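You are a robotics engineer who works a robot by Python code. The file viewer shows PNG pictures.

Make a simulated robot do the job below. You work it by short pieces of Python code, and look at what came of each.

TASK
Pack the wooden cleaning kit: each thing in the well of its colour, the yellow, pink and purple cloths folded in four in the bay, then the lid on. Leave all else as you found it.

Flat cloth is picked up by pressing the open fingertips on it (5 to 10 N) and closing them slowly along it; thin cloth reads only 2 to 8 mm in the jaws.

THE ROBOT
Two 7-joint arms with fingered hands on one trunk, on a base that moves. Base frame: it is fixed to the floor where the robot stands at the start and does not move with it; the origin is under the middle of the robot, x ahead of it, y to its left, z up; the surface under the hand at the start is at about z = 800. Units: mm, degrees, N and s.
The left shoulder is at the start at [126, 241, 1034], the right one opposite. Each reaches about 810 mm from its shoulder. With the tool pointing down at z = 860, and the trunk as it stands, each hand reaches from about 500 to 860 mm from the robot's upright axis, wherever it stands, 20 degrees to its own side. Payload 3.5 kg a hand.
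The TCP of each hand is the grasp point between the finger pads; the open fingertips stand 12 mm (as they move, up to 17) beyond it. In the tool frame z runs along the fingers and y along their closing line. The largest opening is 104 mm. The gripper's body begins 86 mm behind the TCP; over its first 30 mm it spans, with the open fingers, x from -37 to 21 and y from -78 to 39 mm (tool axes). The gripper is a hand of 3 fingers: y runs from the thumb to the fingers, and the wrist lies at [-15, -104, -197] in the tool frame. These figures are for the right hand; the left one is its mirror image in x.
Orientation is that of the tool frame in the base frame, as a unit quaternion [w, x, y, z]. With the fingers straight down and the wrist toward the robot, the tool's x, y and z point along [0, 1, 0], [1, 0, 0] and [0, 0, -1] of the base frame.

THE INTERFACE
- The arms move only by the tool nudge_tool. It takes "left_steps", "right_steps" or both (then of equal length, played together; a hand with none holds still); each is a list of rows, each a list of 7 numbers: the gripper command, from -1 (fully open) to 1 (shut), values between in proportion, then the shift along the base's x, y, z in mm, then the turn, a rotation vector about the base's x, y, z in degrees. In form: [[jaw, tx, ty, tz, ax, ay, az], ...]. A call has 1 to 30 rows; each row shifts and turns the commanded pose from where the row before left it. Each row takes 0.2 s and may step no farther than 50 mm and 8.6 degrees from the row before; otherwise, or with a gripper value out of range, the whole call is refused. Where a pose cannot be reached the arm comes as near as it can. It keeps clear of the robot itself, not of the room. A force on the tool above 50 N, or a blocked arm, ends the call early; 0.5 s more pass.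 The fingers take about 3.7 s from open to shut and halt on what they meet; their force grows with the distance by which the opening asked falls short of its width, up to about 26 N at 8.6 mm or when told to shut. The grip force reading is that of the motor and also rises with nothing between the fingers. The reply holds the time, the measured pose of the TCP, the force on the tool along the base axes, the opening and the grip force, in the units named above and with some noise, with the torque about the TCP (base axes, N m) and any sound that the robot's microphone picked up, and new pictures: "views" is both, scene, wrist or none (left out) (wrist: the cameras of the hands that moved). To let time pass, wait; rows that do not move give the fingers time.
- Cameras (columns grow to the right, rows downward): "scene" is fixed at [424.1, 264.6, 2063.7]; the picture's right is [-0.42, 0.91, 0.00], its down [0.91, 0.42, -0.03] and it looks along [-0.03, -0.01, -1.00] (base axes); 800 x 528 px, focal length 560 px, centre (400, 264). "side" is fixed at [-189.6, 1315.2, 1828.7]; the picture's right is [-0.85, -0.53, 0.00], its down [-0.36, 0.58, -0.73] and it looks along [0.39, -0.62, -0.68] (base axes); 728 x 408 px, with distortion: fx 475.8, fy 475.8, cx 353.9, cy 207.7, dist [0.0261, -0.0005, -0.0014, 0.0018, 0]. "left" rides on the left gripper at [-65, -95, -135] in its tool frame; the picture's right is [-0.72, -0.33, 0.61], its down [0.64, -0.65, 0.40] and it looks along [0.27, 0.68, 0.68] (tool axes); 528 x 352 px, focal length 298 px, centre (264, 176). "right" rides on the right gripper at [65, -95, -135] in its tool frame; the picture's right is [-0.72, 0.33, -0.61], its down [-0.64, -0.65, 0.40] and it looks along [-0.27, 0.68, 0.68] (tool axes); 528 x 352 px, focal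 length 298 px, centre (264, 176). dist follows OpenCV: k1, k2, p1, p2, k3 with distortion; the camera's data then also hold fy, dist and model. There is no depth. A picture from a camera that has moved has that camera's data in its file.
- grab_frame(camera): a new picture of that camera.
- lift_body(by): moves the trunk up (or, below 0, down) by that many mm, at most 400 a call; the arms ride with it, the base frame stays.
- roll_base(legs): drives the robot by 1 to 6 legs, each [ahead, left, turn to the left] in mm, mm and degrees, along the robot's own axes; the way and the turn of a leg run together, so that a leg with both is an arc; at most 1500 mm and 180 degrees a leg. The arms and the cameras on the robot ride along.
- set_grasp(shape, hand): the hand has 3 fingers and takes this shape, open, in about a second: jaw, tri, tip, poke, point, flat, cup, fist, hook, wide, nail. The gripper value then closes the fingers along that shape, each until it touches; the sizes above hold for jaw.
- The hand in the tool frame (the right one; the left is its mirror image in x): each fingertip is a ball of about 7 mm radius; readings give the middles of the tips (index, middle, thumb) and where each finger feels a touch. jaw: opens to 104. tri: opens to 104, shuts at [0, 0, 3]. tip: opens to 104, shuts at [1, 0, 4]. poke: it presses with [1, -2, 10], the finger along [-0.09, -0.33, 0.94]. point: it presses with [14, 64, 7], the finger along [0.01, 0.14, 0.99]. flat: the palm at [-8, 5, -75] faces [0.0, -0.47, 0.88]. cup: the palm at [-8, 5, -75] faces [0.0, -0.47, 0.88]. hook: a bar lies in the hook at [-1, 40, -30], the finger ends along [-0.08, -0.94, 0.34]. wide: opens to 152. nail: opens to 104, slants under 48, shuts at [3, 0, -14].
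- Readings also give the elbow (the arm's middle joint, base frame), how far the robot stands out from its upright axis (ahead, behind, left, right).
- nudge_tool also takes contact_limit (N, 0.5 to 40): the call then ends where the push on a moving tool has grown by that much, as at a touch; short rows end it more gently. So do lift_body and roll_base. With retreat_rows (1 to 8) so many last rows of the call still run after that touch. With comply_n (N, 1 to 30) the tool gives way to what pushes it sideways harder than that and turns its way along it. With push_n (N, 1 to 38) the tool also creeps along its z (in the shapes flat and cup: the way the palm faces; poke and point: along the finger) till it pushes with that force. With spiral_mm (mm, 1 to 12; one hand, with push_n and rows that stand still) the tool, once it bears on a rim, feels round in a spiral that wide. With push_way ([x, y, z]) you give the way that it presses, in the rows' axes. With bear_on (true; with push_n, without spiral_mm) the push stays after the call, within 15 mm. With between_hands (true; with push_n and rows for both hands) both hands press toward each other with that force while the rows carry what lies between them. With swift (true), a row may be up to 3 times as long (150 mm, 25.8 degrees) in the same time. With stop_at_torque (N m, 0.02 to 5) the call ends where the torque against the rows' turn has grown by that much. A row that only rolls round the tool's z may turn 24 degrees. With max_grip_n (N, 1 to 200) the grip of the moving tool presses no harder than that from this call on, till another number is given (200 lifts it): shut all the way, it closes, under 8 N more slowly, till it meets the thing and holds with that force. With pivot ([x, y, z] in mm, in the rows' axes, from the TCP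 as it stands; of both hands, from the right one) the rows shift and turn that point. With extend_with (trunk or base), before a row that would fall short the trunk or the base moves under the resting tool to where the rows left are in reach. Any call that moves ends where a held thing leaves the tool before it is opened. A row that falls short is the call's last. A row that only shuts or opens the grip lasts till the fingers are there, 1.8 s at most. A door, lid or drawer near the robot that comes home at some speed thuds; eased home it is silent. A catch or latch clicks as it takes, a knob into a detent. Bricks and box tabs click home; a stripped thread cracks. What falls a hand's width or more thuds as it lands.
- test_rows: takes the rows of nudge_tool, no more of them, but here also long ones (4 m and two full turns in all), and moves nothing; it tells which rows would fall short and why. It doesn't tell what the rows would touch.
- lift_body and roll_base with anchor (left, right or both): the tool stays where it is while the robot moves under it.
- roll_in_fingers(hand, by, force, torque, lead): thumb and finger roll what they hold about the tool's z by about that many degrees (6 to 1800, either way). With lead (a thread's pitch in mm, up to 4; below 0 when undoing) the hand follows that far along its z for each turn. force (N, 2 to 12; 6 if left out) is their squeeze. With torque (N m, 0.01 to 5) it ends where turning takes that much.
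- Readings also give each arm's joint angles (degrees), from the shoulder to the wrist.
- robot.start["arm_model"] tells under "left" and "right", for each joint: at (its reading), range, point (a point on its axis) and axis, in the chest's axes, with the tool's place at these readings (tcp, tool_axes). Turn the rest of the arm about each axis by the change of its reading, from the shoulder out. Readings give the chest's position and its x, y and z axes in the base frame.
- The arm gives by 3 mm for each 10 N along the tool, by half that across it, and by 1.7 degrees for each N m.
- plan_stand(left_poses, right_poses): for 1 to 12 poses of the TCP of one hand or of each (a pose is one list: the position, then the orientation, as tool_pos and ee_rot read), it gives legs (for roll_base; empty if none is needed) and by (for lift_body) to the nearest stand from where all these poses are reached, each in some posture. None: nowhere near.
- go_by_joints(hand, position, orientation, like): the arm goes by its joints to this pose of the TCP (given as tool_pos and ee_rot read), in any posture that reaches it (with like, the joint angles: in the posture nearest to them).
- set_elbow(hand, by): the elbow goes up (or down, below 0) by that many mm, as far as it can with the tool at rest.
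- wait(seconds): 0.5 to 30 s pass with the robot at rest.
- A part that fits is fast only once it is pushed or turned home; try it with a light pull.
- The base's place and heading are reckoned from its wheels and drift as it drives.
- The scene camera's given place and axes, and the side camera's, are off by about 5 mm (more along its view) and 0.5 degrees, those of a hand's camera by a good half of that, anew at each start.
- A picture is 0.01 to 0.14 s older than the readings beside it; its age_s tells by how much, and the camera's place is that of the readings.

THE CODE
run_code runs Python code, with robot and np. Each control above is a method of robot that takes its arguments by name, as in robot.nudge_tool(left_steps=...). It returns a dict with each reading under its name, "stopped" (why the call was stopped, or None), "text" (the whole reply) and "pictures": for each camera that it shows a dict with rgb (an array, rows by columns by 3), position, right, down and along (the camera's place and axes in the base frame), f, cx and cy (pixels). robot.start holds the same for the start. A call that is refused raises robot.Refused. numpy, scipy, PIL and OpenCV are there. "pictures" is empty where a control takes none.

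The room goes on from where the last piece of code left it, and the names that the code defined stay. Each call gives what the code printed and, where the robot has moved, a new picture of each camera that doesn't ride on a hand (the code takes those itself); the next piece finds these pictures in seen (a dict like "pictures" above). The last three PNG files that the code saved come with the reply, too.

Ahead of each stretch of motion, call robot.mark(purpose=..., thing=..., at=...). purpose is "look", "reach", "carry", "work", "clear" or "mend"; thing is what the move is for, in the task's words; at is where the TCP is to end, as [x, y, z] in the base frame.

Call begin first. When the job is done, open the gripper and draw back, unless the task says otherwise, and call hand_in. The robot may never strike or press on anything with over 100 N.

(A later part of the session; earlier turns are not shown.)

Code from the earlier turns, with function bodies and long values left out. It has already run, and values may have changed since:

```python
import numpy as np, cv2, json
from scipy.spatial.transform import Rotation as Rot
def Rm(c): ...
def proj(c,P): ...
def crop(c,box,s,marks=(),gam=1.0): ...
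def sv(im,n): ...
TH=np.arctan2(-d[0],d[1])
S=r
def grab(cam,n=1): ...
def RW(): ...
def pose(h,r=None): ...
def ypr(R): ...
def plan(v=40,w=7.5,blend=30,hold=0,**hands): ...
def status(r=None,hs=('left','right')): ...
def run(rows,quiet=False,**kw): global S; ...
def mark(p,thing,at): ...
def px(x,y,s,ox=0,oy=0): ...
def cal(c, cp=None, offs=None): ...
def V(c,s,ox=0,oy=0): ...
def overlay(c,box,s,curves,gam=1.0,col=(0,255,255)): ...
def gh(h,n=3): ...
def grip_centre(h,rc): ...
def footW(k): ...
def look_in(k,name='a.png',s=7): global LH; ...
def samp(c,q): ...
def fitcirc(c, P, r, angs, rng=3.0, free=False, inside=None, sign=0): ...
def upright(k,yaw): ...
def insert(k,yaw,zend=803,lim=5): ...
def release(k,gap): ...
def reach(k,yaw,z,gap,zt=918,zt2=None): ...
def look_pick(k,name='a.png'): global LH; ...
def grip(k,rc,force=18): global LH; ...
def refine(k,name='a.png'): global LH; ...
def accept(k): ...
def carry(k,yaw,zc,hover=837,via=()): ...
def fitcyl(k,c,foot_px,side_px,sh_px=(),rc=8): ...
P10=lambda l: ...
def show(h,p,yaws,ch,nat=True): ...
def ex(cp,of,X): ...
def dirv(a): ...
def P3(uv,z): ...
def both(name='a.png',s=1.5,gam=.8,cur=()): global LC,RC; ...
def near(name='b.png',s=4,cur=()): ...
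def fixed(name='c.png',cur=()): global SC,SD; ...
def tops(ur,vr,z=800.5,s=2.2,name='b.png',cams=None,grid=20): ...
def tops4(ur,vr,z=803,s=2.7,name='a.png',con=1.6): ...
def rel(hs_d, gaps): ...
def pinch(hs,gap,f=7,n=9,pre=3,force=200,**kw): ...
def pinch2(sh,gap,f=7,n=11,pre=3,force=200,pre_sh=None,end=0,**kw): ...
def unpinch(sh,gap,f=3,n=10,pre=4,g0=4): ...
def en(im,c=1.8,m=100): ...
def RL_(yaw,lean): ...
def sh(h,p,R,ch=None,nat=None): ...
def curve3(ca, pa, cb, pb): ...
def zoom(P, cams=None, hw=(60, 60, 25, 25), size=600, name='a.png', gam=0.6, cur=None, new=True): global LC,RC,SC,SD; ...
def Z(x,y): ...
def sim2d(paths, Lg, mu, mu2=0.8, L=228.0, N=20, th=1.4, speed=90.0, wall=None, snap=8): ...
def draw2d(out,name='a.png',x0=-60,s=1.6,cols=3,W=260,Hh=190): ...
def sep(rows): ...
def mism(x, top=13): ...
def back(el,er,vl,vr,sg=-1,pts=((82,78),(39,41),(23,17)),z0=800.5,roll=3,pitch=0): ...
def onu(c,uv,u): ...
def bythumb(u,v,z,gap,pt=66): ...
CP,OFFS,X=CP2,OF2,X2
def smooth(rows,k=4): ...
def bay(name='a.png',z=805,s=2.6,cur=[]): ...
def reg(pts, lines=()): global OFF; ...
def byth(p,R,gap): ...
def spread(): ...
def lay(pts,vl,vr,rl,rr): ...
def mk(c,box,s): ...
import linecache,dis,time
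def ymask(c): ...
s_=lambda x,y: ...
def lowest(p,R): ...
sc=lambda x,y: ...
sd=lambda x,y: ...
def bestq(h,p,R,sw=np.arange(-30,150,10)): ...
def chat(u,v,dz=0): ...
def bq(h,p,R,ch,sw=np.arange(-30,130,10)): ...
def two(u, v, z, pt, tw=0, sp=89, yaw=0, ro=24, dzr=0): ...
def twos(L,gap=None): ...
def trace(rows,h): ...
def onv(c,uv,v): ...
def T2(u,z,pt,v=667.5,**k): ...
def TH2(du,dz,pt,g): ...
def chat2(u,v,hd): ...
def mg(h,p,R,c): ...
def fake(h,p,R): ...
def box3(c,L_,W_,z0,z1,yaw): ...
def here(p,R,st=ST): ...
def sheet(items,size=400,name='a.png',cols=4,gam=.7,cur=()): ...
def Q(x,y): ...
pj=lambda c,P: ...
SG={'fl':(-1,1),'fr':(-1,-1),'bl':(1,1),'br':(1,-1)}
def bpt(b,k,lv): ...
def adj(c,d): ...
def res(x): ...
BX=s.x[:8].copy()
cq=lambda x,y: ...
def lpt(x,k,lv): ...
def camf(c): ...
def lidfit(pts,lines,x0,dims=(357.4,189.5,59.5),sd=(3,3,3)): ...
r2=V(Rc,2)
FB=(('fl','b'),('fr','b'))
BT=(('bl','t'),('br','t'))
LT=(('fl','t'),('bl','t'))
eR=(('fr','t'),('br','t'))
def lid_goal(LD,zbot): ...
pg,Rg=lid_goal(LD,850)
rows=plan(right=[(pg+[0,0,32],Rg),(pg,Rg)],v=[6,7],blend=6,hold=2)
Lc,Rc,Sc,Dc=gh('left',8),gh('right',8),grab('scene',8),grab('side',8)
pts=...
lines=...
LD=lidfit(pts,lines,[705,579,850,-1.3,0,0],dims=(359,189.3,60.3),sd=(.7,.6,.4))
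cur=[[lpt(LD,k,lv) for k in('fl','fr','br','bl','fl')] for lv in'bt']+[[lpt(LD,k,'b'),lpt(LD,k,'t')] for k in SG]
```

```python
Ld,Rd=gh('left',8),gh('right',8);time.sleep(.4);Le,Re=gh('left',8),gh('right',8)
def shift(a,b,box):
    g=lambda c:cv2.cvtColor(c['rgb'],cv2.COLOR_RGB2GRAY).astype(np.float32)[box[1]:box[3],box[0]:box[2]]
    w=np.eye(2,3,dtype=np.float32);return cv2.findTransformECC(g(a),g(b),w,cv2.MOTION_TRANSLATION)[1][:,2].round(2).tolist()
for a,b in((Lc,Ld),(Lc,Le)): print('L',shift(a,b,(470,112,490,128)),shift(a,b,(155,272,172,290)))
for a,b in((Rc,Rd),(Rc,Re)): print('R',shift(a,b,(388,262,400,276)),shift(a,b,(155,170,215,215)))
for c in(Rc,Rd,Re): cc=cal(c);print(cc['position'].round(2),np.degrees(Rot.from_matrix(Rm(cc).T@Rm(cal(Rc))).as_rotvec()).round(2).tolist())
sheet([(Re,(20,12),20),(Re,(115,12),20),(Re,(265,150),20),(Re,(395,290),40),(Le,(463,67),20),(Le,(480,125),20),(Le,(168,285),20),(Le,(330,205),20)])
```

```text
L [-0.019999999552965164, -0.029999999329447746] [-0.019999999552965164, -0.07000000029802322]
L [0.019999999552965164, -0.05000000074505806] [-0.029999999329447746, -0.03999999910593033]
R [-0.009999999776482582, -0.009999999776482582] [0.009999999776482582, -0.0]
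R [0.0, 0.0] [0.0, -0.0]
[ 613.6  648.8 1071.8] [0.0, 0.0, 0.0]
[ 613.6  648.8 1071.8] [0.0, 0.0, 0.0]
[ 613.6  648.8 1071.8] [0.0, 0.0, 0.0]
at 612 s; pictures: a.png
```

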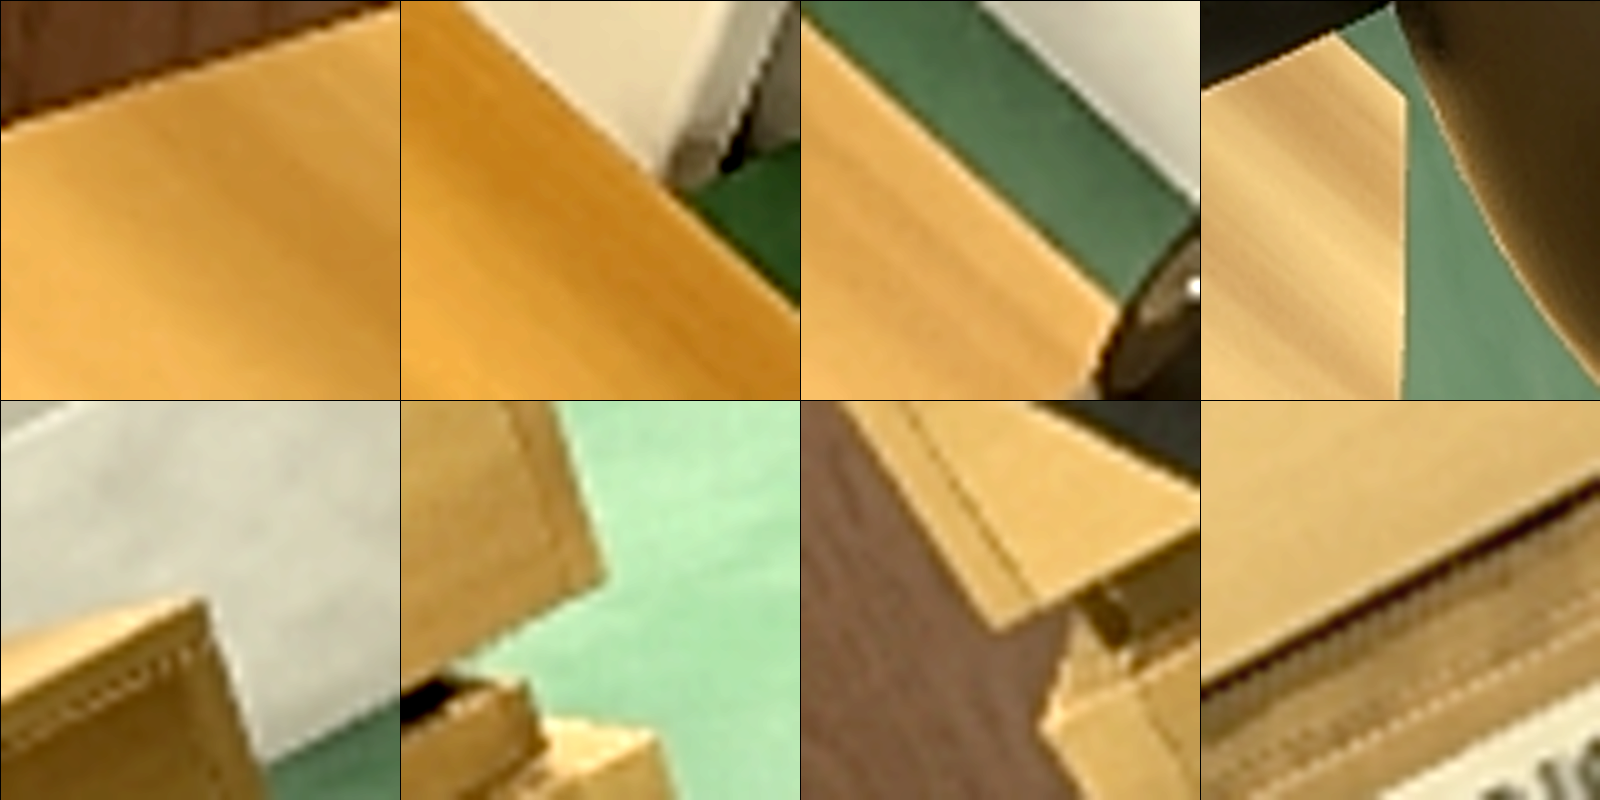

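```python
q2=lambda c,x,y:(c,Q(x,y)[1])
pts2=pts+[(q2(Lc,206,596),'fr','t'),(q2(Lc,610,579),'fr','b'),(q2(Lc,997,633),'fl','b')]
lines2=lines+[(q2(Rc,5,128),*LT),(q2(Rc,390,6),*LT),(q2(Rc,462,3),*BT),(q2(Rc,795,307),*BT),(q2(Rc,805,18),*BT),(q2(Rc,1112,298),*BT),(q2(Lc,1205,688),*FB),(q2(Lc,1595,478),*FB)]
LD=lidfit(pts2,lines2,[705,579,850,-1.3,0,0],dims=(359,189.3,60.3),sd=(.7,.6,.4))
print('without the right camera');LDb=lidfit([p for p in pts2 if p[0][0] is not Rc],[l for l in lines2 if l[0][0] is not Rc],[705,579,850,-1.3,0,0],dims=(358,189.3,60.3),sd=(.7,.6,.4))
```

```text
pos [706.4 578.4 849.2] ypr ['-0.69', '-0.32', '-0.80'] dims [358.9 188.9  60.7] sd ['0.36', '0.16', '0.29', '0.12', '0.16', '0.07', '0.43', '0.43', '0.28']
[0.0, -0.1, -0.1, -0.0, 0.1, 0.3, -0.1, 0.1, -0.1, -0.2, -0.8, 0.3, -0.3, -0.1, 0.2, -0.1, 0.2, 0.3, -0.2, 0.0, 0.1, 0.2, -1.5, -0.1, 0.6, 0.7, 0.3, 0.7, -0.0, -0.3, 0.5, -0.1, -0.1, 0.1, 0.1, -0.1, -0.1, 0.6, 0.3, -0.1, -0.3, 0.4, 0.1, -0.5, 0.0, -0.5, -0.1, -0.3]
fl [-0.4 -1.4 10.4]  fr [ 3.6 -2.9 15.4]  bl [-1.   0.7 11.5]  br [ 3.  -0.7 16.5]  
without the right camera
pos [706.3 578.4 849.2] ypr ['-0.77', '-0.30', '-0.83'] dims [358.4 189.   60.6] sd ['0.38', '0.16', '0.31', '0.13', '0.18', '0.07', '0.44', '0.48', '0.28']
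[0.0, -0.1, -0.1, -0.0, 0.2, 0.3, -0.1, 0.1, -0.1, -0.3, -0.7, 0.4, -0.2, -0.0, 0.1, 0.2, -0.1, 0.0, 0.2, 0.2, -1.5, -0.2, 0.7, 0.8, 0.3, 0.6, -0.3, 0.5, 0.6, 0.3, 0.2, -0.2, 0.3, 0.0, 0.0, 0.0, 0.0, 0.0, 0.0]
fl [-0.4 -1.5 10.4]  fr [ 3.2 -2.5 15.6]  bl [-0.8  0.4 11.4]  br [ 2.7 -0.6 16.6]
at 612 s; pictures: none, as the robot has not moved
```

```python
def small(h,dp,rv,n,jaw=1.,hold=2):
    return {h+'_steps':[[jaw]+list(map(float,RW()@np.array(dp,float)/n))+list(map(float,RW()@np.array(rv,float)/n))]*n+[[jaw,0,0,0,0,0,0]]*hold}
p,R=pose('right');rv=np.array([.65,.2,-.55]);D=Rot.from_rotvec(np.radians(rv)).as_matrix()
pg=np.array([BX[0],BX[1],846.8])+D@(p-LD[:3]);print(pg-p)
mark('carry','lid',pg);run(small('right',pg-p,rv,3));print(S['right_mean force'],S['right_torque'])
time.sleep(.5)
Lc,Rc,Sc,Dc=gh('left',8),gh('right',8),grab('scene',8),grab('side',8)
def lidsheet():
    z=pose('right')[0][2]-31
    sheet([(Lc,pj(Lc,[606,401,z]),20),(Lc,(483,130),20),(Lc,(170,288),20),(Lc,pj(Lc,[795,398,z]),25),
(Dc,pj(Dc,[614,757,870]),22),(Dc,pj(Dc,[803,753,870]),22),(Dc,pj(Dc,[606,400,885]),18),(Dc,pj(Dc,[795,396,905]),18),
(Rc,(20,12),20),(Rc,(115,12),20),(Rc,(265,150),20),(Rc,(395,290),40)])
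lidsheet()
```

```text
[-1.   0.  -2.3]
right [703.5 583.9 938.4] ypr [-2.  -0.1 -0.2] gap 7.9 grip 26.3 F [ 0.1  0.8 -3.5] q [82, 16, -93, 68, 43, -80, 94] el [ 547.  304. 1193.]
  t 613.4 stopped: None ['left_mean force: [1.33, 0.02, 1.75]', 'right_mean force: [-0.34, 0.43, -3.45]', 'right_touch: [[4.8, 8.1, 2.2], [-9.9, 8.1, 1.9], [-0.6, -3.9, 2.1]]', "right joints allow a turn about the tool's z of: [40.0, -110.0]"]
[-0.34, 0.43, -3.45] [-0.13, -0.02, -0.08]
at 613 s; pictures: scene, side, a.png
```

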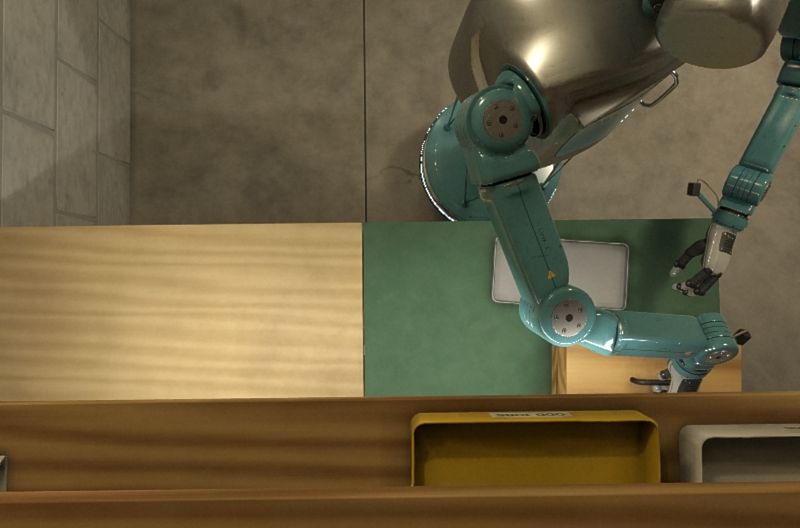

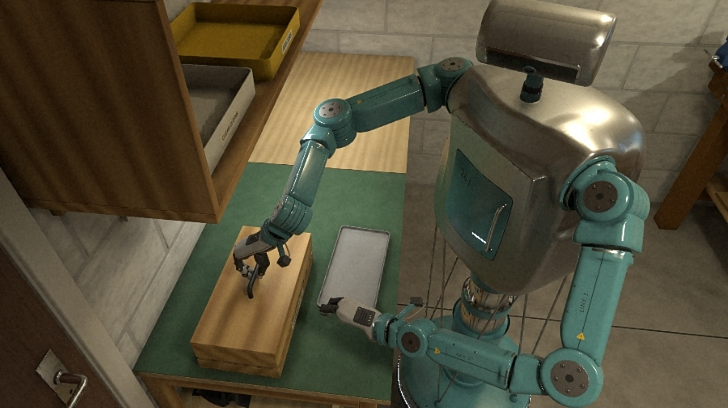

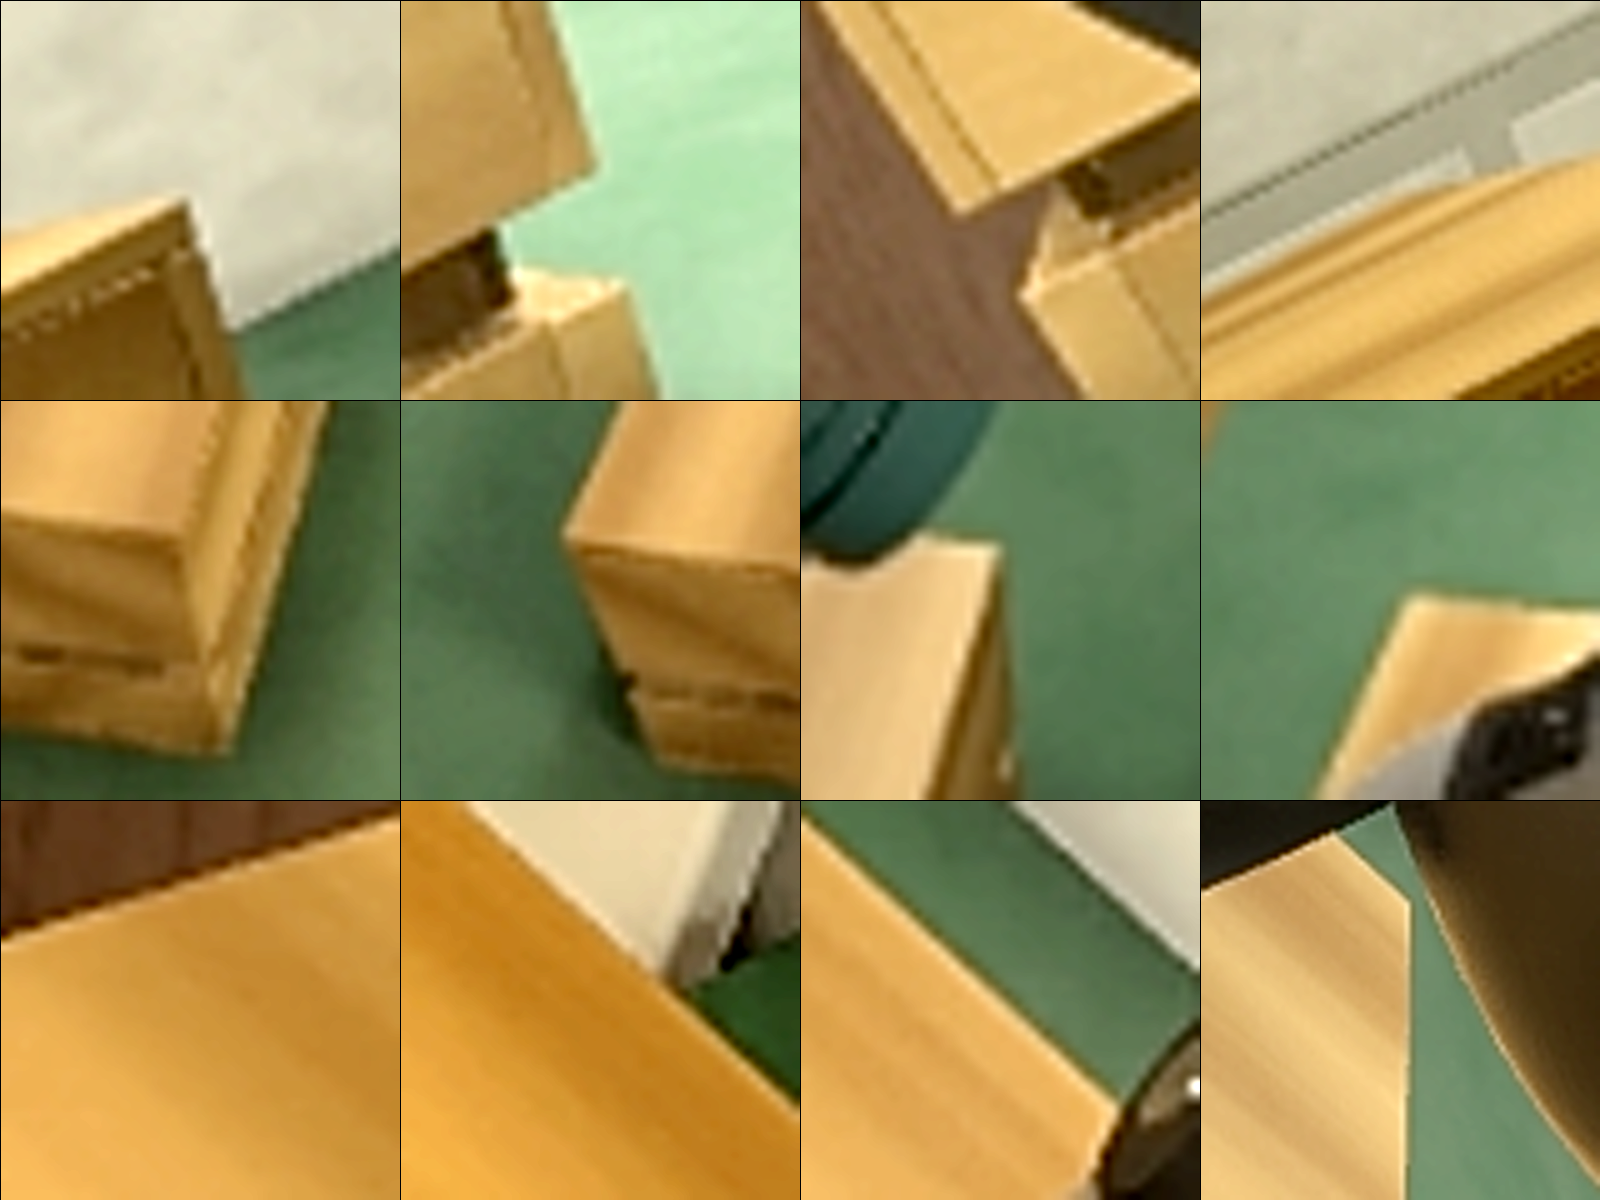

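```python
pts=[(Q(186,198),'fr','t'),(Q(600,172),'fr','b'),(Q(957,215),'fl','b'),(Q(181,535),'fl','t'),(Q(564,543),'bl','t'),(Q(1002,543),'fr','t'),(Q(1405,595),'br','t'),(Q(1410,904),'br','t')]
lines=[(Q(543,2),('fr','b'),('fr','t')),(Q(812,2),('fl','b'),('fl','t')),(Q(1404,1190),*eR),(Q(1210,290),*BT),(Q(1590,153),*eR),(Q(5,938),*LT),(Q(390,816),*LT),(Q(466,803),*BT),(Q(795,1108),*BT),(Q(805,816),*BT),(Q(1112,1094),*BT),(Q(1195,92),*FB),(Q(405,268),*FB)]
print('box check',[(proj(camf(Lc),bpt(BX,k,'e'))-Q(*q)[1]).round(2) for k,q in(('fl',(1018,297)),('fr',(628,282)))])
LD=lidfit(pts,lines,[705,579,847,-1.3,0,0],dims=(358.7,189.1,60.5),sd=(.6,.5,.3))
```

```text
box check [array([ 0.1, -0.5]), array([-0.3, -0.3])]
pos [704.4 579.9 847.6] ypr ['-1.32', '-0.21', '-0.30'] dims [358.6 189.1  60.8] sd ['0.38', '0.21', '0.31', '0.13', '0.16', '0.08', '0.46', '0.40', '0.25']
[0.3, 0.1, -0.3, -0.4, -0.3, 0.1, -0.0, 0.3, 0.1, -0.2, -0.6, 0.7, 0.0, 0.5, 0.2, -0.2, -0.3, -0.2, -0.2, 0.1, 0.3, -0.1, -0.0, 0.1, 0.3, -0.2, -0.4, -0.1, 0.1, -0.0, -0.0, 0.4, 0.1, -0.3, 0.2, -0.4, -0.2, -0.2]
fl [-0.5  1.1 10.6]  fr [-0.5 -0.1 12.5]  bl [-0.9  1.1 11.3]  br [-0.9 -0.1 13.2]
at 613 s; pictures: none, as the robot has not moved
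```

```python
p0=pose('right')[0];print(p0)
rows={'right_steps':small('right',[.6,-.5,-2],[.15,0,0],1,hold=0)['right_steps']+small('right',[0,0,-13],[0,0,0],7,hold=0)['right_steps']}
mark('carry','lid',p0+[.6,-.5,-12]);run(rows,contact_limit=7);print(S['right_torque'],S['right_touch'],pose('right')[0]-p0)
Lc,Rc,Sc,Dc=gh('left',8),gh('right',8),grab('scene',8),grab('side',8);lidsheet()
```

```text
[703.5 583.9 938.4]
right [704.4 582.5 923.2] ypr [-2.  -0.5  0.1] gap 5.0 grip 26.5 F [ 0.6  0.9 -2.7] q [80, 16, -93, 66, 42, -78, 94] el [ 545.  304. 1185.]
  t 615.7 stopped: None ['right_touch: [[14.8, 9.9, -14.5], -, [2.0, 1.0, -10.2]]', "right joints allow a turn about the tool's z of: [40.0, -110.0]"]
[-0.18, 0.08, -0.21] [[14.8, 9.9, -14.5], None, [2.0, 1.0, -10.2]] [  0.9  -1.4 -15.2]
at 616 s; pictures: scene, side, a.png
```

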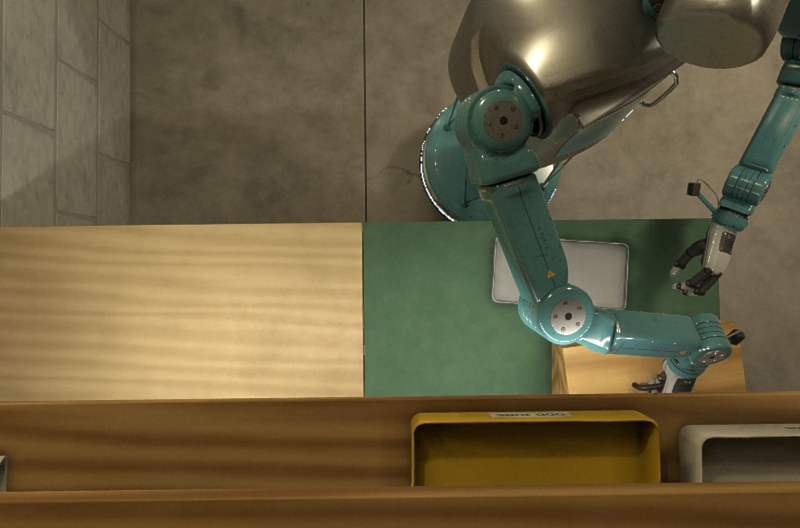

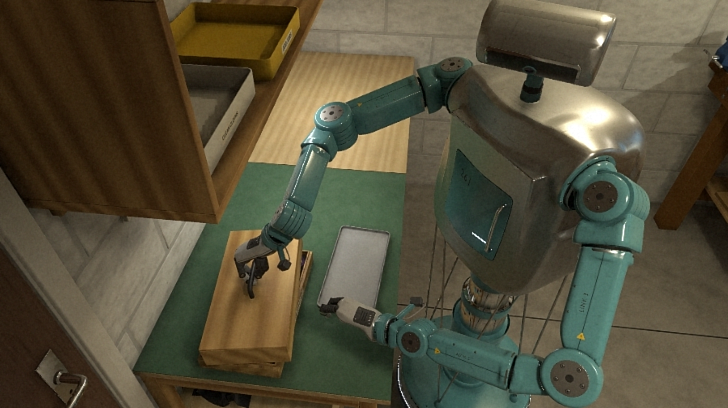

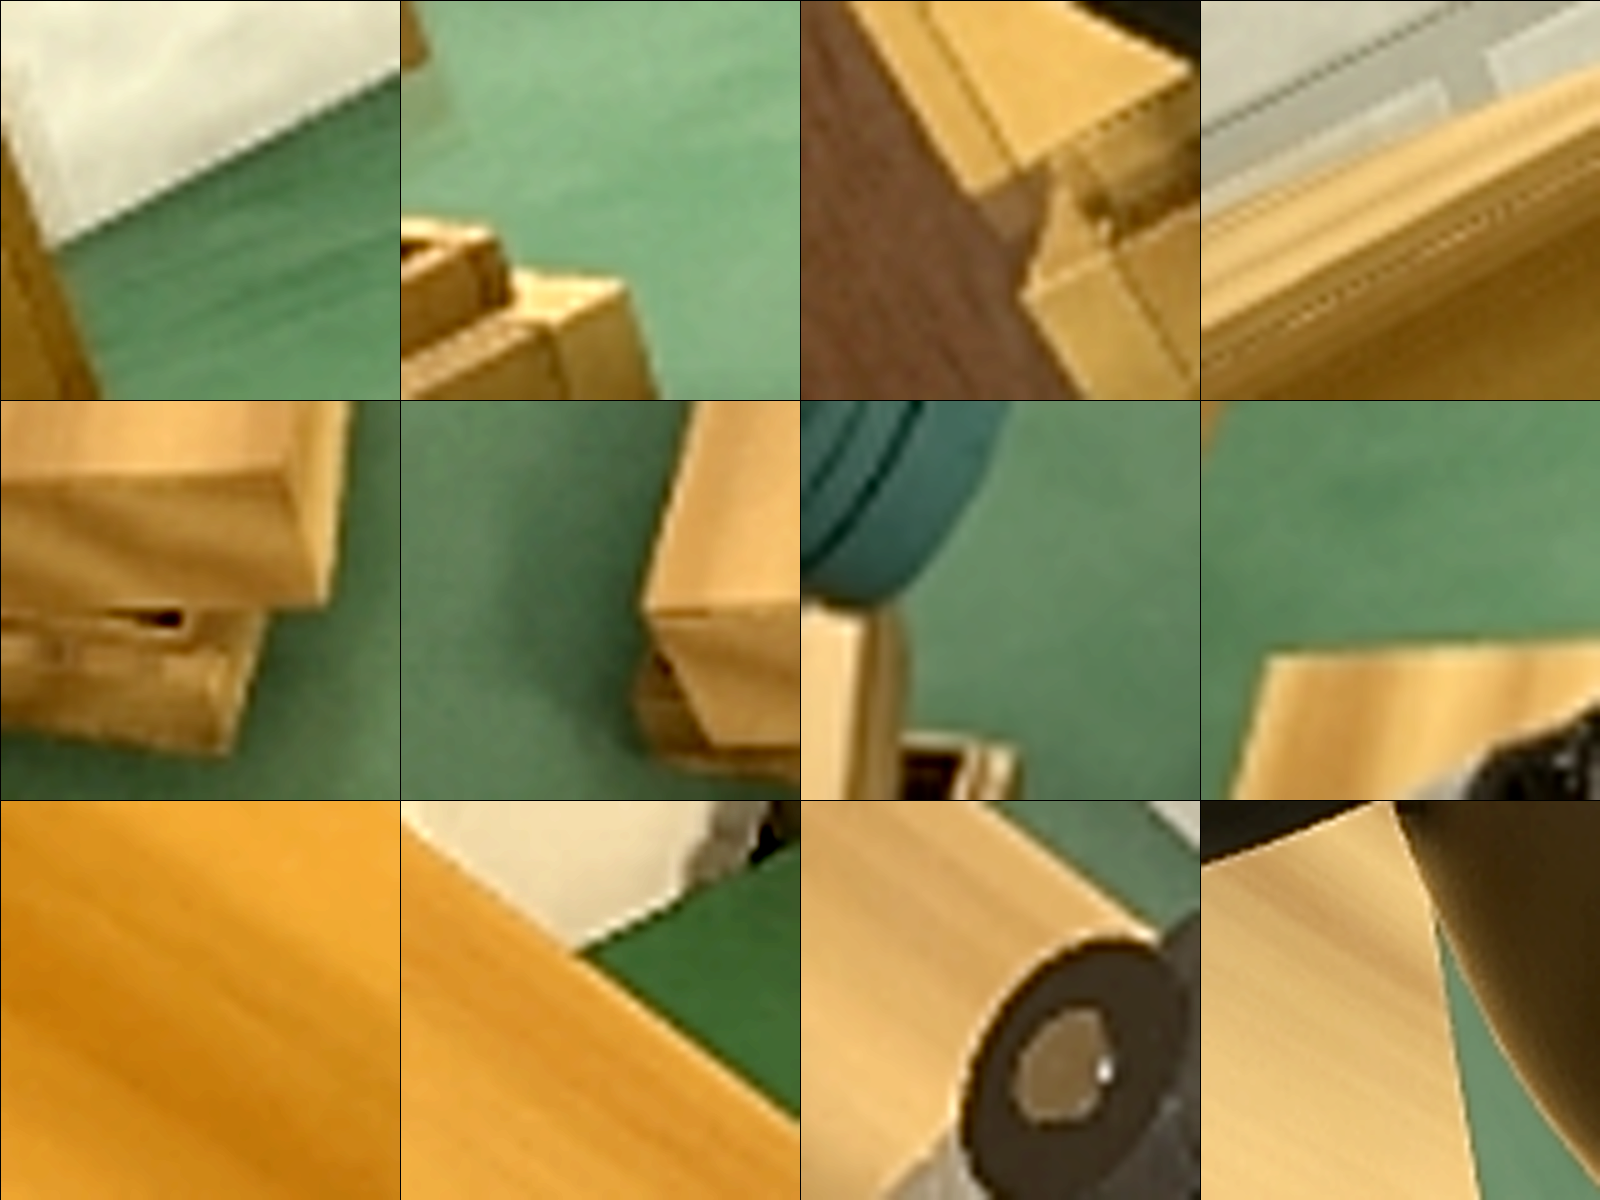

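```python
time.sleep(1.5)
Lc,Rc,Sc,Dc=gh('left',6),gh('right',6),grab('scene',6),grab('side',6)
print(S['text'])
sv(crop(Lc,(0,0,528,352),3,gam=.7),'a.png');sv(np.hstack([crop(Rc,(0,0,528,352),2,gam=.7),crop(Dc,(180,215,330,391),4,gam=.7)]),'b.png')
```

```text
time_s: 615.7
left_tool_pos: [157.4, 791.0, 897.1]
left_ee_rot: [0.309, 0.552, 0.762, 0.141]
left_ft_force: [0.8, 0.6, 1.4]
left_torque: [-0.04, 0.23, -0.1]
left_finger_gap: 21.2
left_finger_force: 0.1
left_shape: jaw
left_fingertips: [[-5.9, 17.3, 4.3], [10.9, 16.4, 4.1], [-0.5, -18.7, 3.2]]
left_joint angles: [41.8, 37.0, -71.7, 95.5, 13.2, -5.2, 54.1]
left_elbow: [-315.0, 755.0, 1062.0]
right_tool_pos: [364.8, 833.6, 923.2]
right_ee_rot: [-0.003, 0.535, 0.845, -0.003]
right_ft_force: [0.1, 1.1, -2.7]
right_torque: [-0.18, 0.08, -0.21]
right_finger_gap: 5.0
right_finger_force: 26.5
right_shape: jaw
right_fingertips: [[13.3, 3.5, 1.7], [-10.8, 2.2, -0.1], [1.0, 2.6, -2.4]]
right_touch: [[14.8, 9.9, -14.5], -, [2.0, 1.0, -10.2]]
right_joint angles: [80.0, 16.1, -92.8, 66.2, 42.2, -78.0, 94.1]
right_elbow: [351.0, 513.0, 1185.0]
right joints allow a turn about the tool's z of: [40.0, -110.0]
trunk travel left (down, up): [-359.0, 396.0]
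robot x, y, heading: [-74.6, 372.6, 59.8]
stands out: [660.0, 240.0, 470.0, 360.0]
chest position: [-60.1, 397.0, 1264.4]
chest axes: [[0.5015, 0.8609, -0.0856], [-0.8641, 0.5034, 0.0001], [0.0432, 0.0739, 0.9963]]
at 616 s; pictures: a.png, b.png
```

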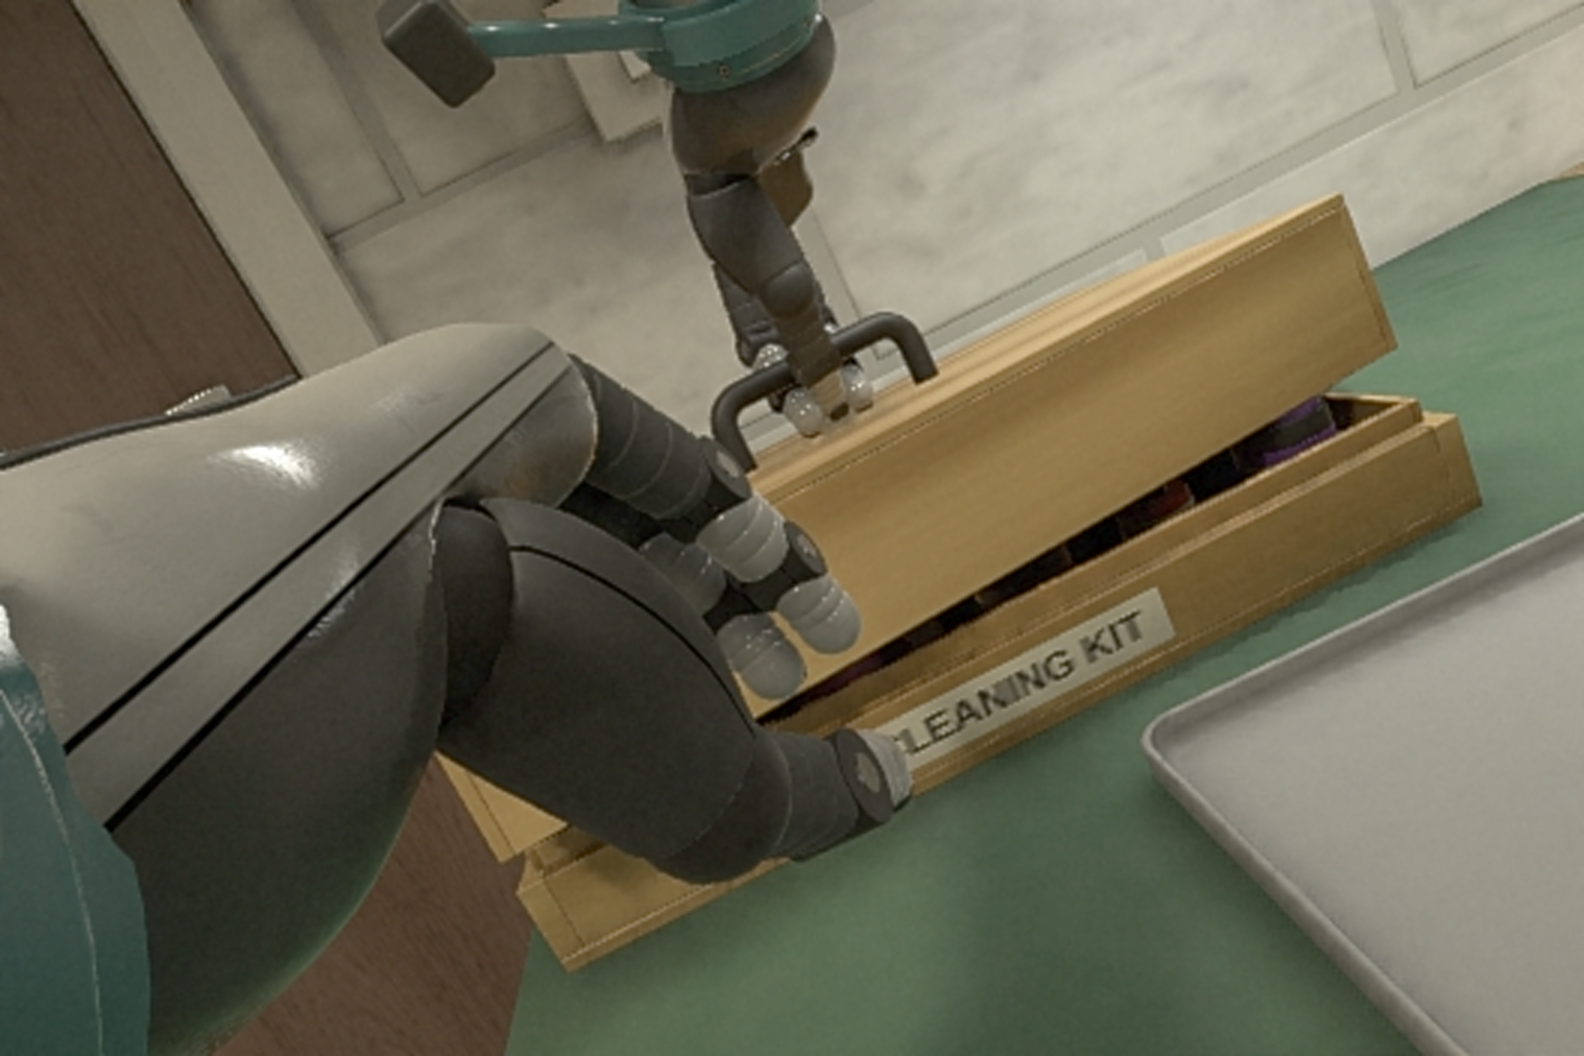

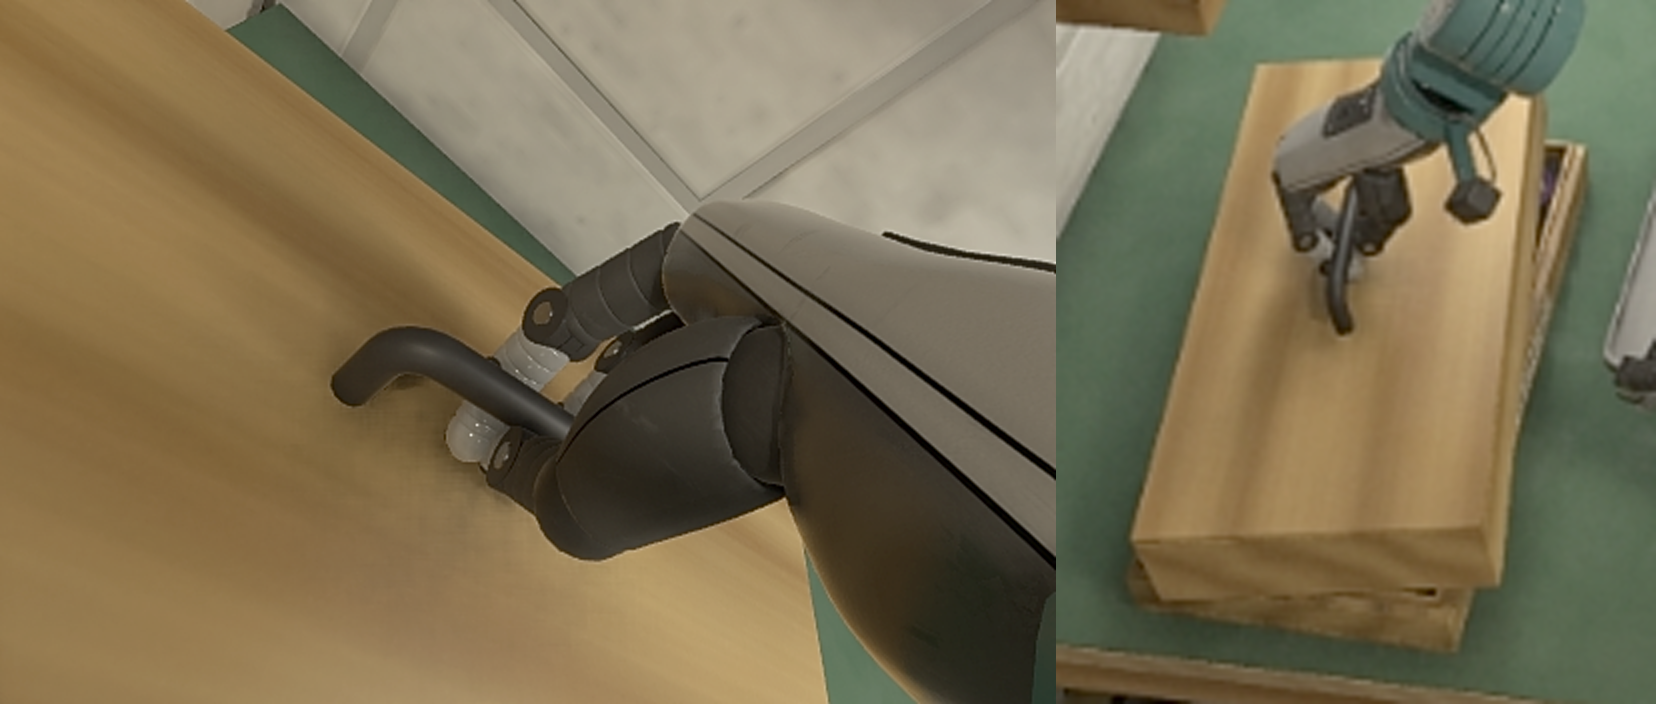

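```python
l3=V(Lc,3);d4=lambda x,y:(Dc,px(x-1056,y,4,180,215));r2=V(Rc,2)
pts=[(l3(1340,194),'fr','t'),(l3(1396,345),'fr','b'),(l3(501,863),'fl','b'),(d4(1481,526),'fl','t'),(d4(1499,584),'fl','b'),(d4(1131,541),'bl','t'),(d4(1160,601),'bl','b'),(d4(1256,66),'br','t')]
lines=[(r2(186,2),*BT),(r2(545,280),*BT),(r2(806,550),*eR),(r2(828,700),*eR),(l3(870,655),*FB)]
LD=lidfit(pts,lines,[705,579,850,8,0,0],dims=(358.7,189.1,60.6),sd=(.5,.5,.3))
Rl=Rot.from_euler('ZYX',LD[3:6],degrees=True).as_matrix();p,R=pose('right')
print('bar centre in tool',R.T@(LD[:3]+Rl@[0,0,91.5]-p))
for k in('purple','red','grey','orange','white','green','yellow','blue'): print(k,(Rl.T@(np.r_[X['w '+k][:2],855]-LD[:3])).round(1))
```

```text
pos [704.6 582.7 851.1] ypr ['7.67', '3.85', '0.34'] dims [358.3 188.7  60.4] sd ['0.36', '0.26', '0.43', '0.12', '0.24', '0.08', '0.45', '0.39', '0.26']
[0.3, -0.3, 0.5, 0.7, 0.2, 0.4, -0.2, 0.1, -0.2, 0.3, -0.1, 0.4, 0.4, -0.2, -0.5, -0.0, -0.3, 0.6, 0.3, -0.1, 1.0, -0.3, -0.3, -0.2, 0.3, 0.2, 0.2, -0.1, -0.3, 0.4]
fl [-27.1 -12.6  22.8]  fr [ 29.  -10.4  20.6]  bl [-29.9  17.   10.1]  br [26.2 19.2  8. ]  
bar centre in tool [  0.7   6.2 -19.2]
purple [ -78.6 -136.1   -0.5]
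red [-69.  -81.3  -0.2]
grey [-60.3 -25.2   0. ]
orange [ -23.  -144.7    3.2]
white [ -4.7 -34.9   3.8]
green [  32.4 -153.8    7. ]
yellow [ 40.8 -98.4   7.2]
blue [ 50.2 -42.8   7.6]
at 616 s; pictures: none, as the robot has not moved
```

```python
S=robot.wait(seconds=0.5);status(S,['right']);print(S['right_fingertips'],S['right_torque'],S['right_touch'])
Lc,Rc,Dc=gh('left',8),gh('right',8),grab('side',8)
sv(np.hstack([crop(Rc,(190,130,330,290),5,gam=.55),crop(Lc,(225,70,325,170),8,gam=.6)]),'a.png')
```

```text
right [704.6 582.5 923.3] ypr [-2.  -0.5  0.1] gap 3.6 grip 26.0 F [ 1.1  0.6 -3. ] q [80, 16, -93, 66, 42, -78, 94] el [ 545.  304. 1185.]
  t 616.3 stopped: None ['left_mean force: [0.9, 0.53, 1.28]', 'right_mean force: [0.5, 0.73, -2.95]', 'right_touch: [[8.0, 10.2, -17.3], -, -]']
[[8.6, 2.1, 1.0], [-10.3, 3.0, 1.7], [-0.3, 5.5, -2.5]] [-0.16, 0.15, -0.12] [[8.0, 10.2, -17.3], None, None]
at 616 s; pictures: scene, side, a.png
```

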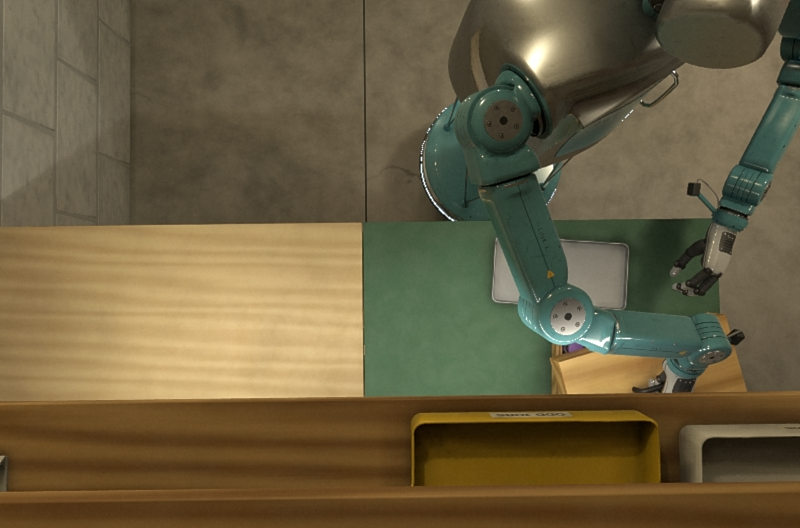

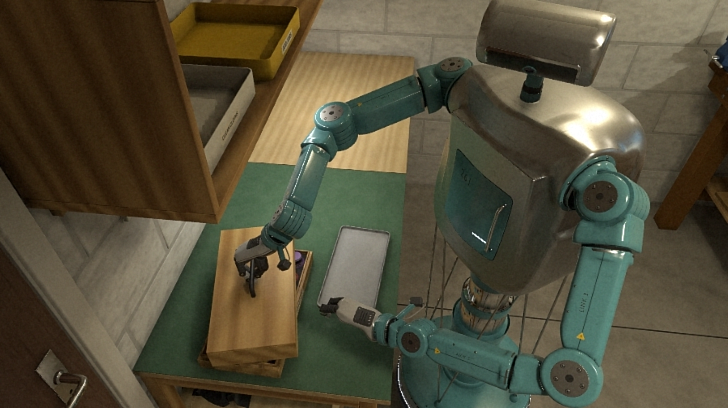

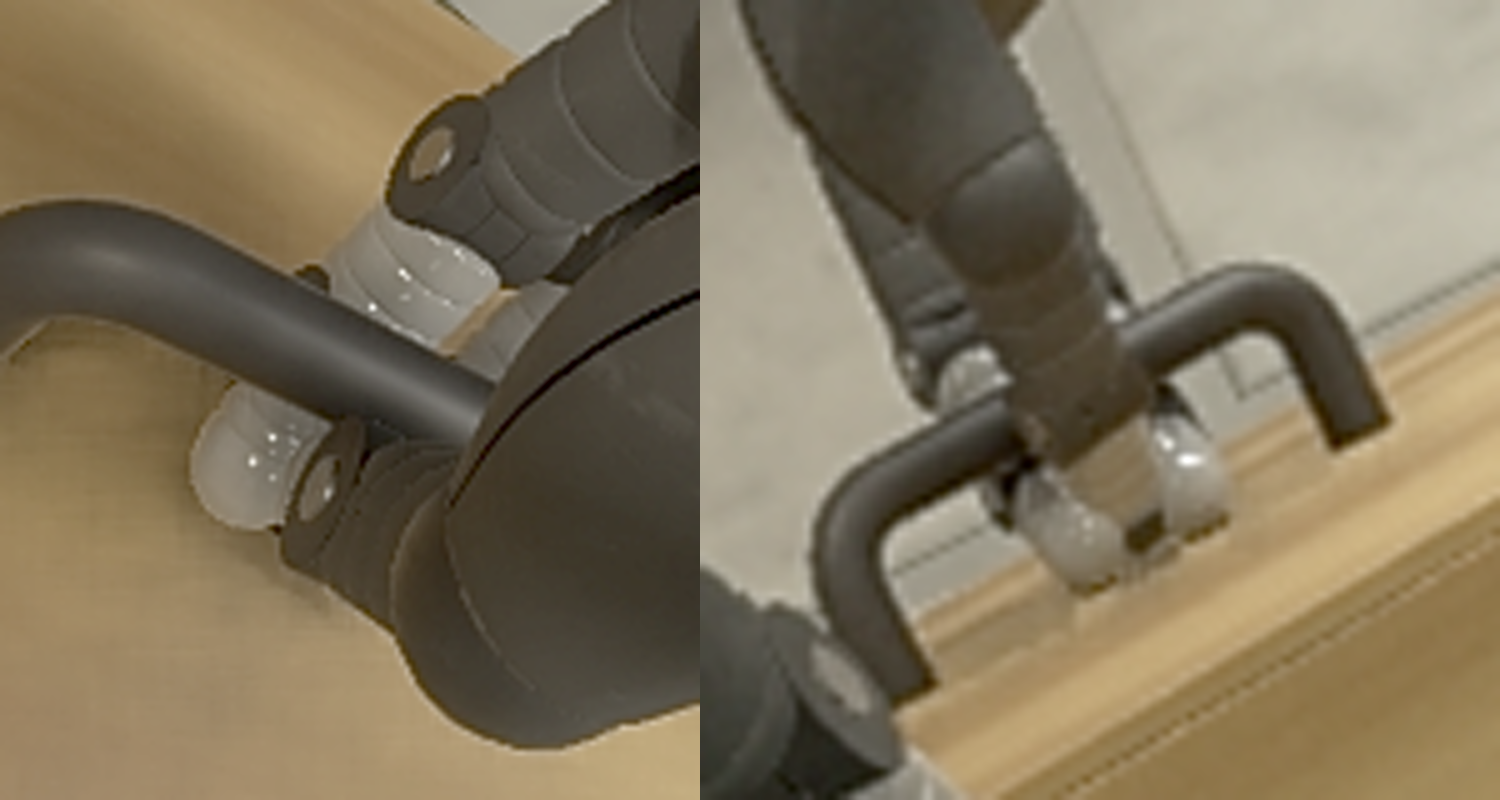

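```python
time.sleep(2)
Ld,Rd,Dd=gh('left',6),gh('right',6),grab('side',6)
print('L',shift(Lc,Ld,(400,50,470,125)),'R',shift(Rc,Rd,(150,150,230,215)))
Lc,Rc,Dc=Ld,Rd,Dd
sv(crop(Lc,(0,0,528,352),3,gam=.7),'a.png');sv(np.hstack([crop(Rc,(0,0,528,352),2,gam=.7),crop(Dc,(180,215,330,391),4,gam=.7)]),'b.png')
```

```text
L [-0.0, 0.019999999552965164] R [0.009999999776482582, 0.0]
at 616 s; pictures: a.png, b.png
```

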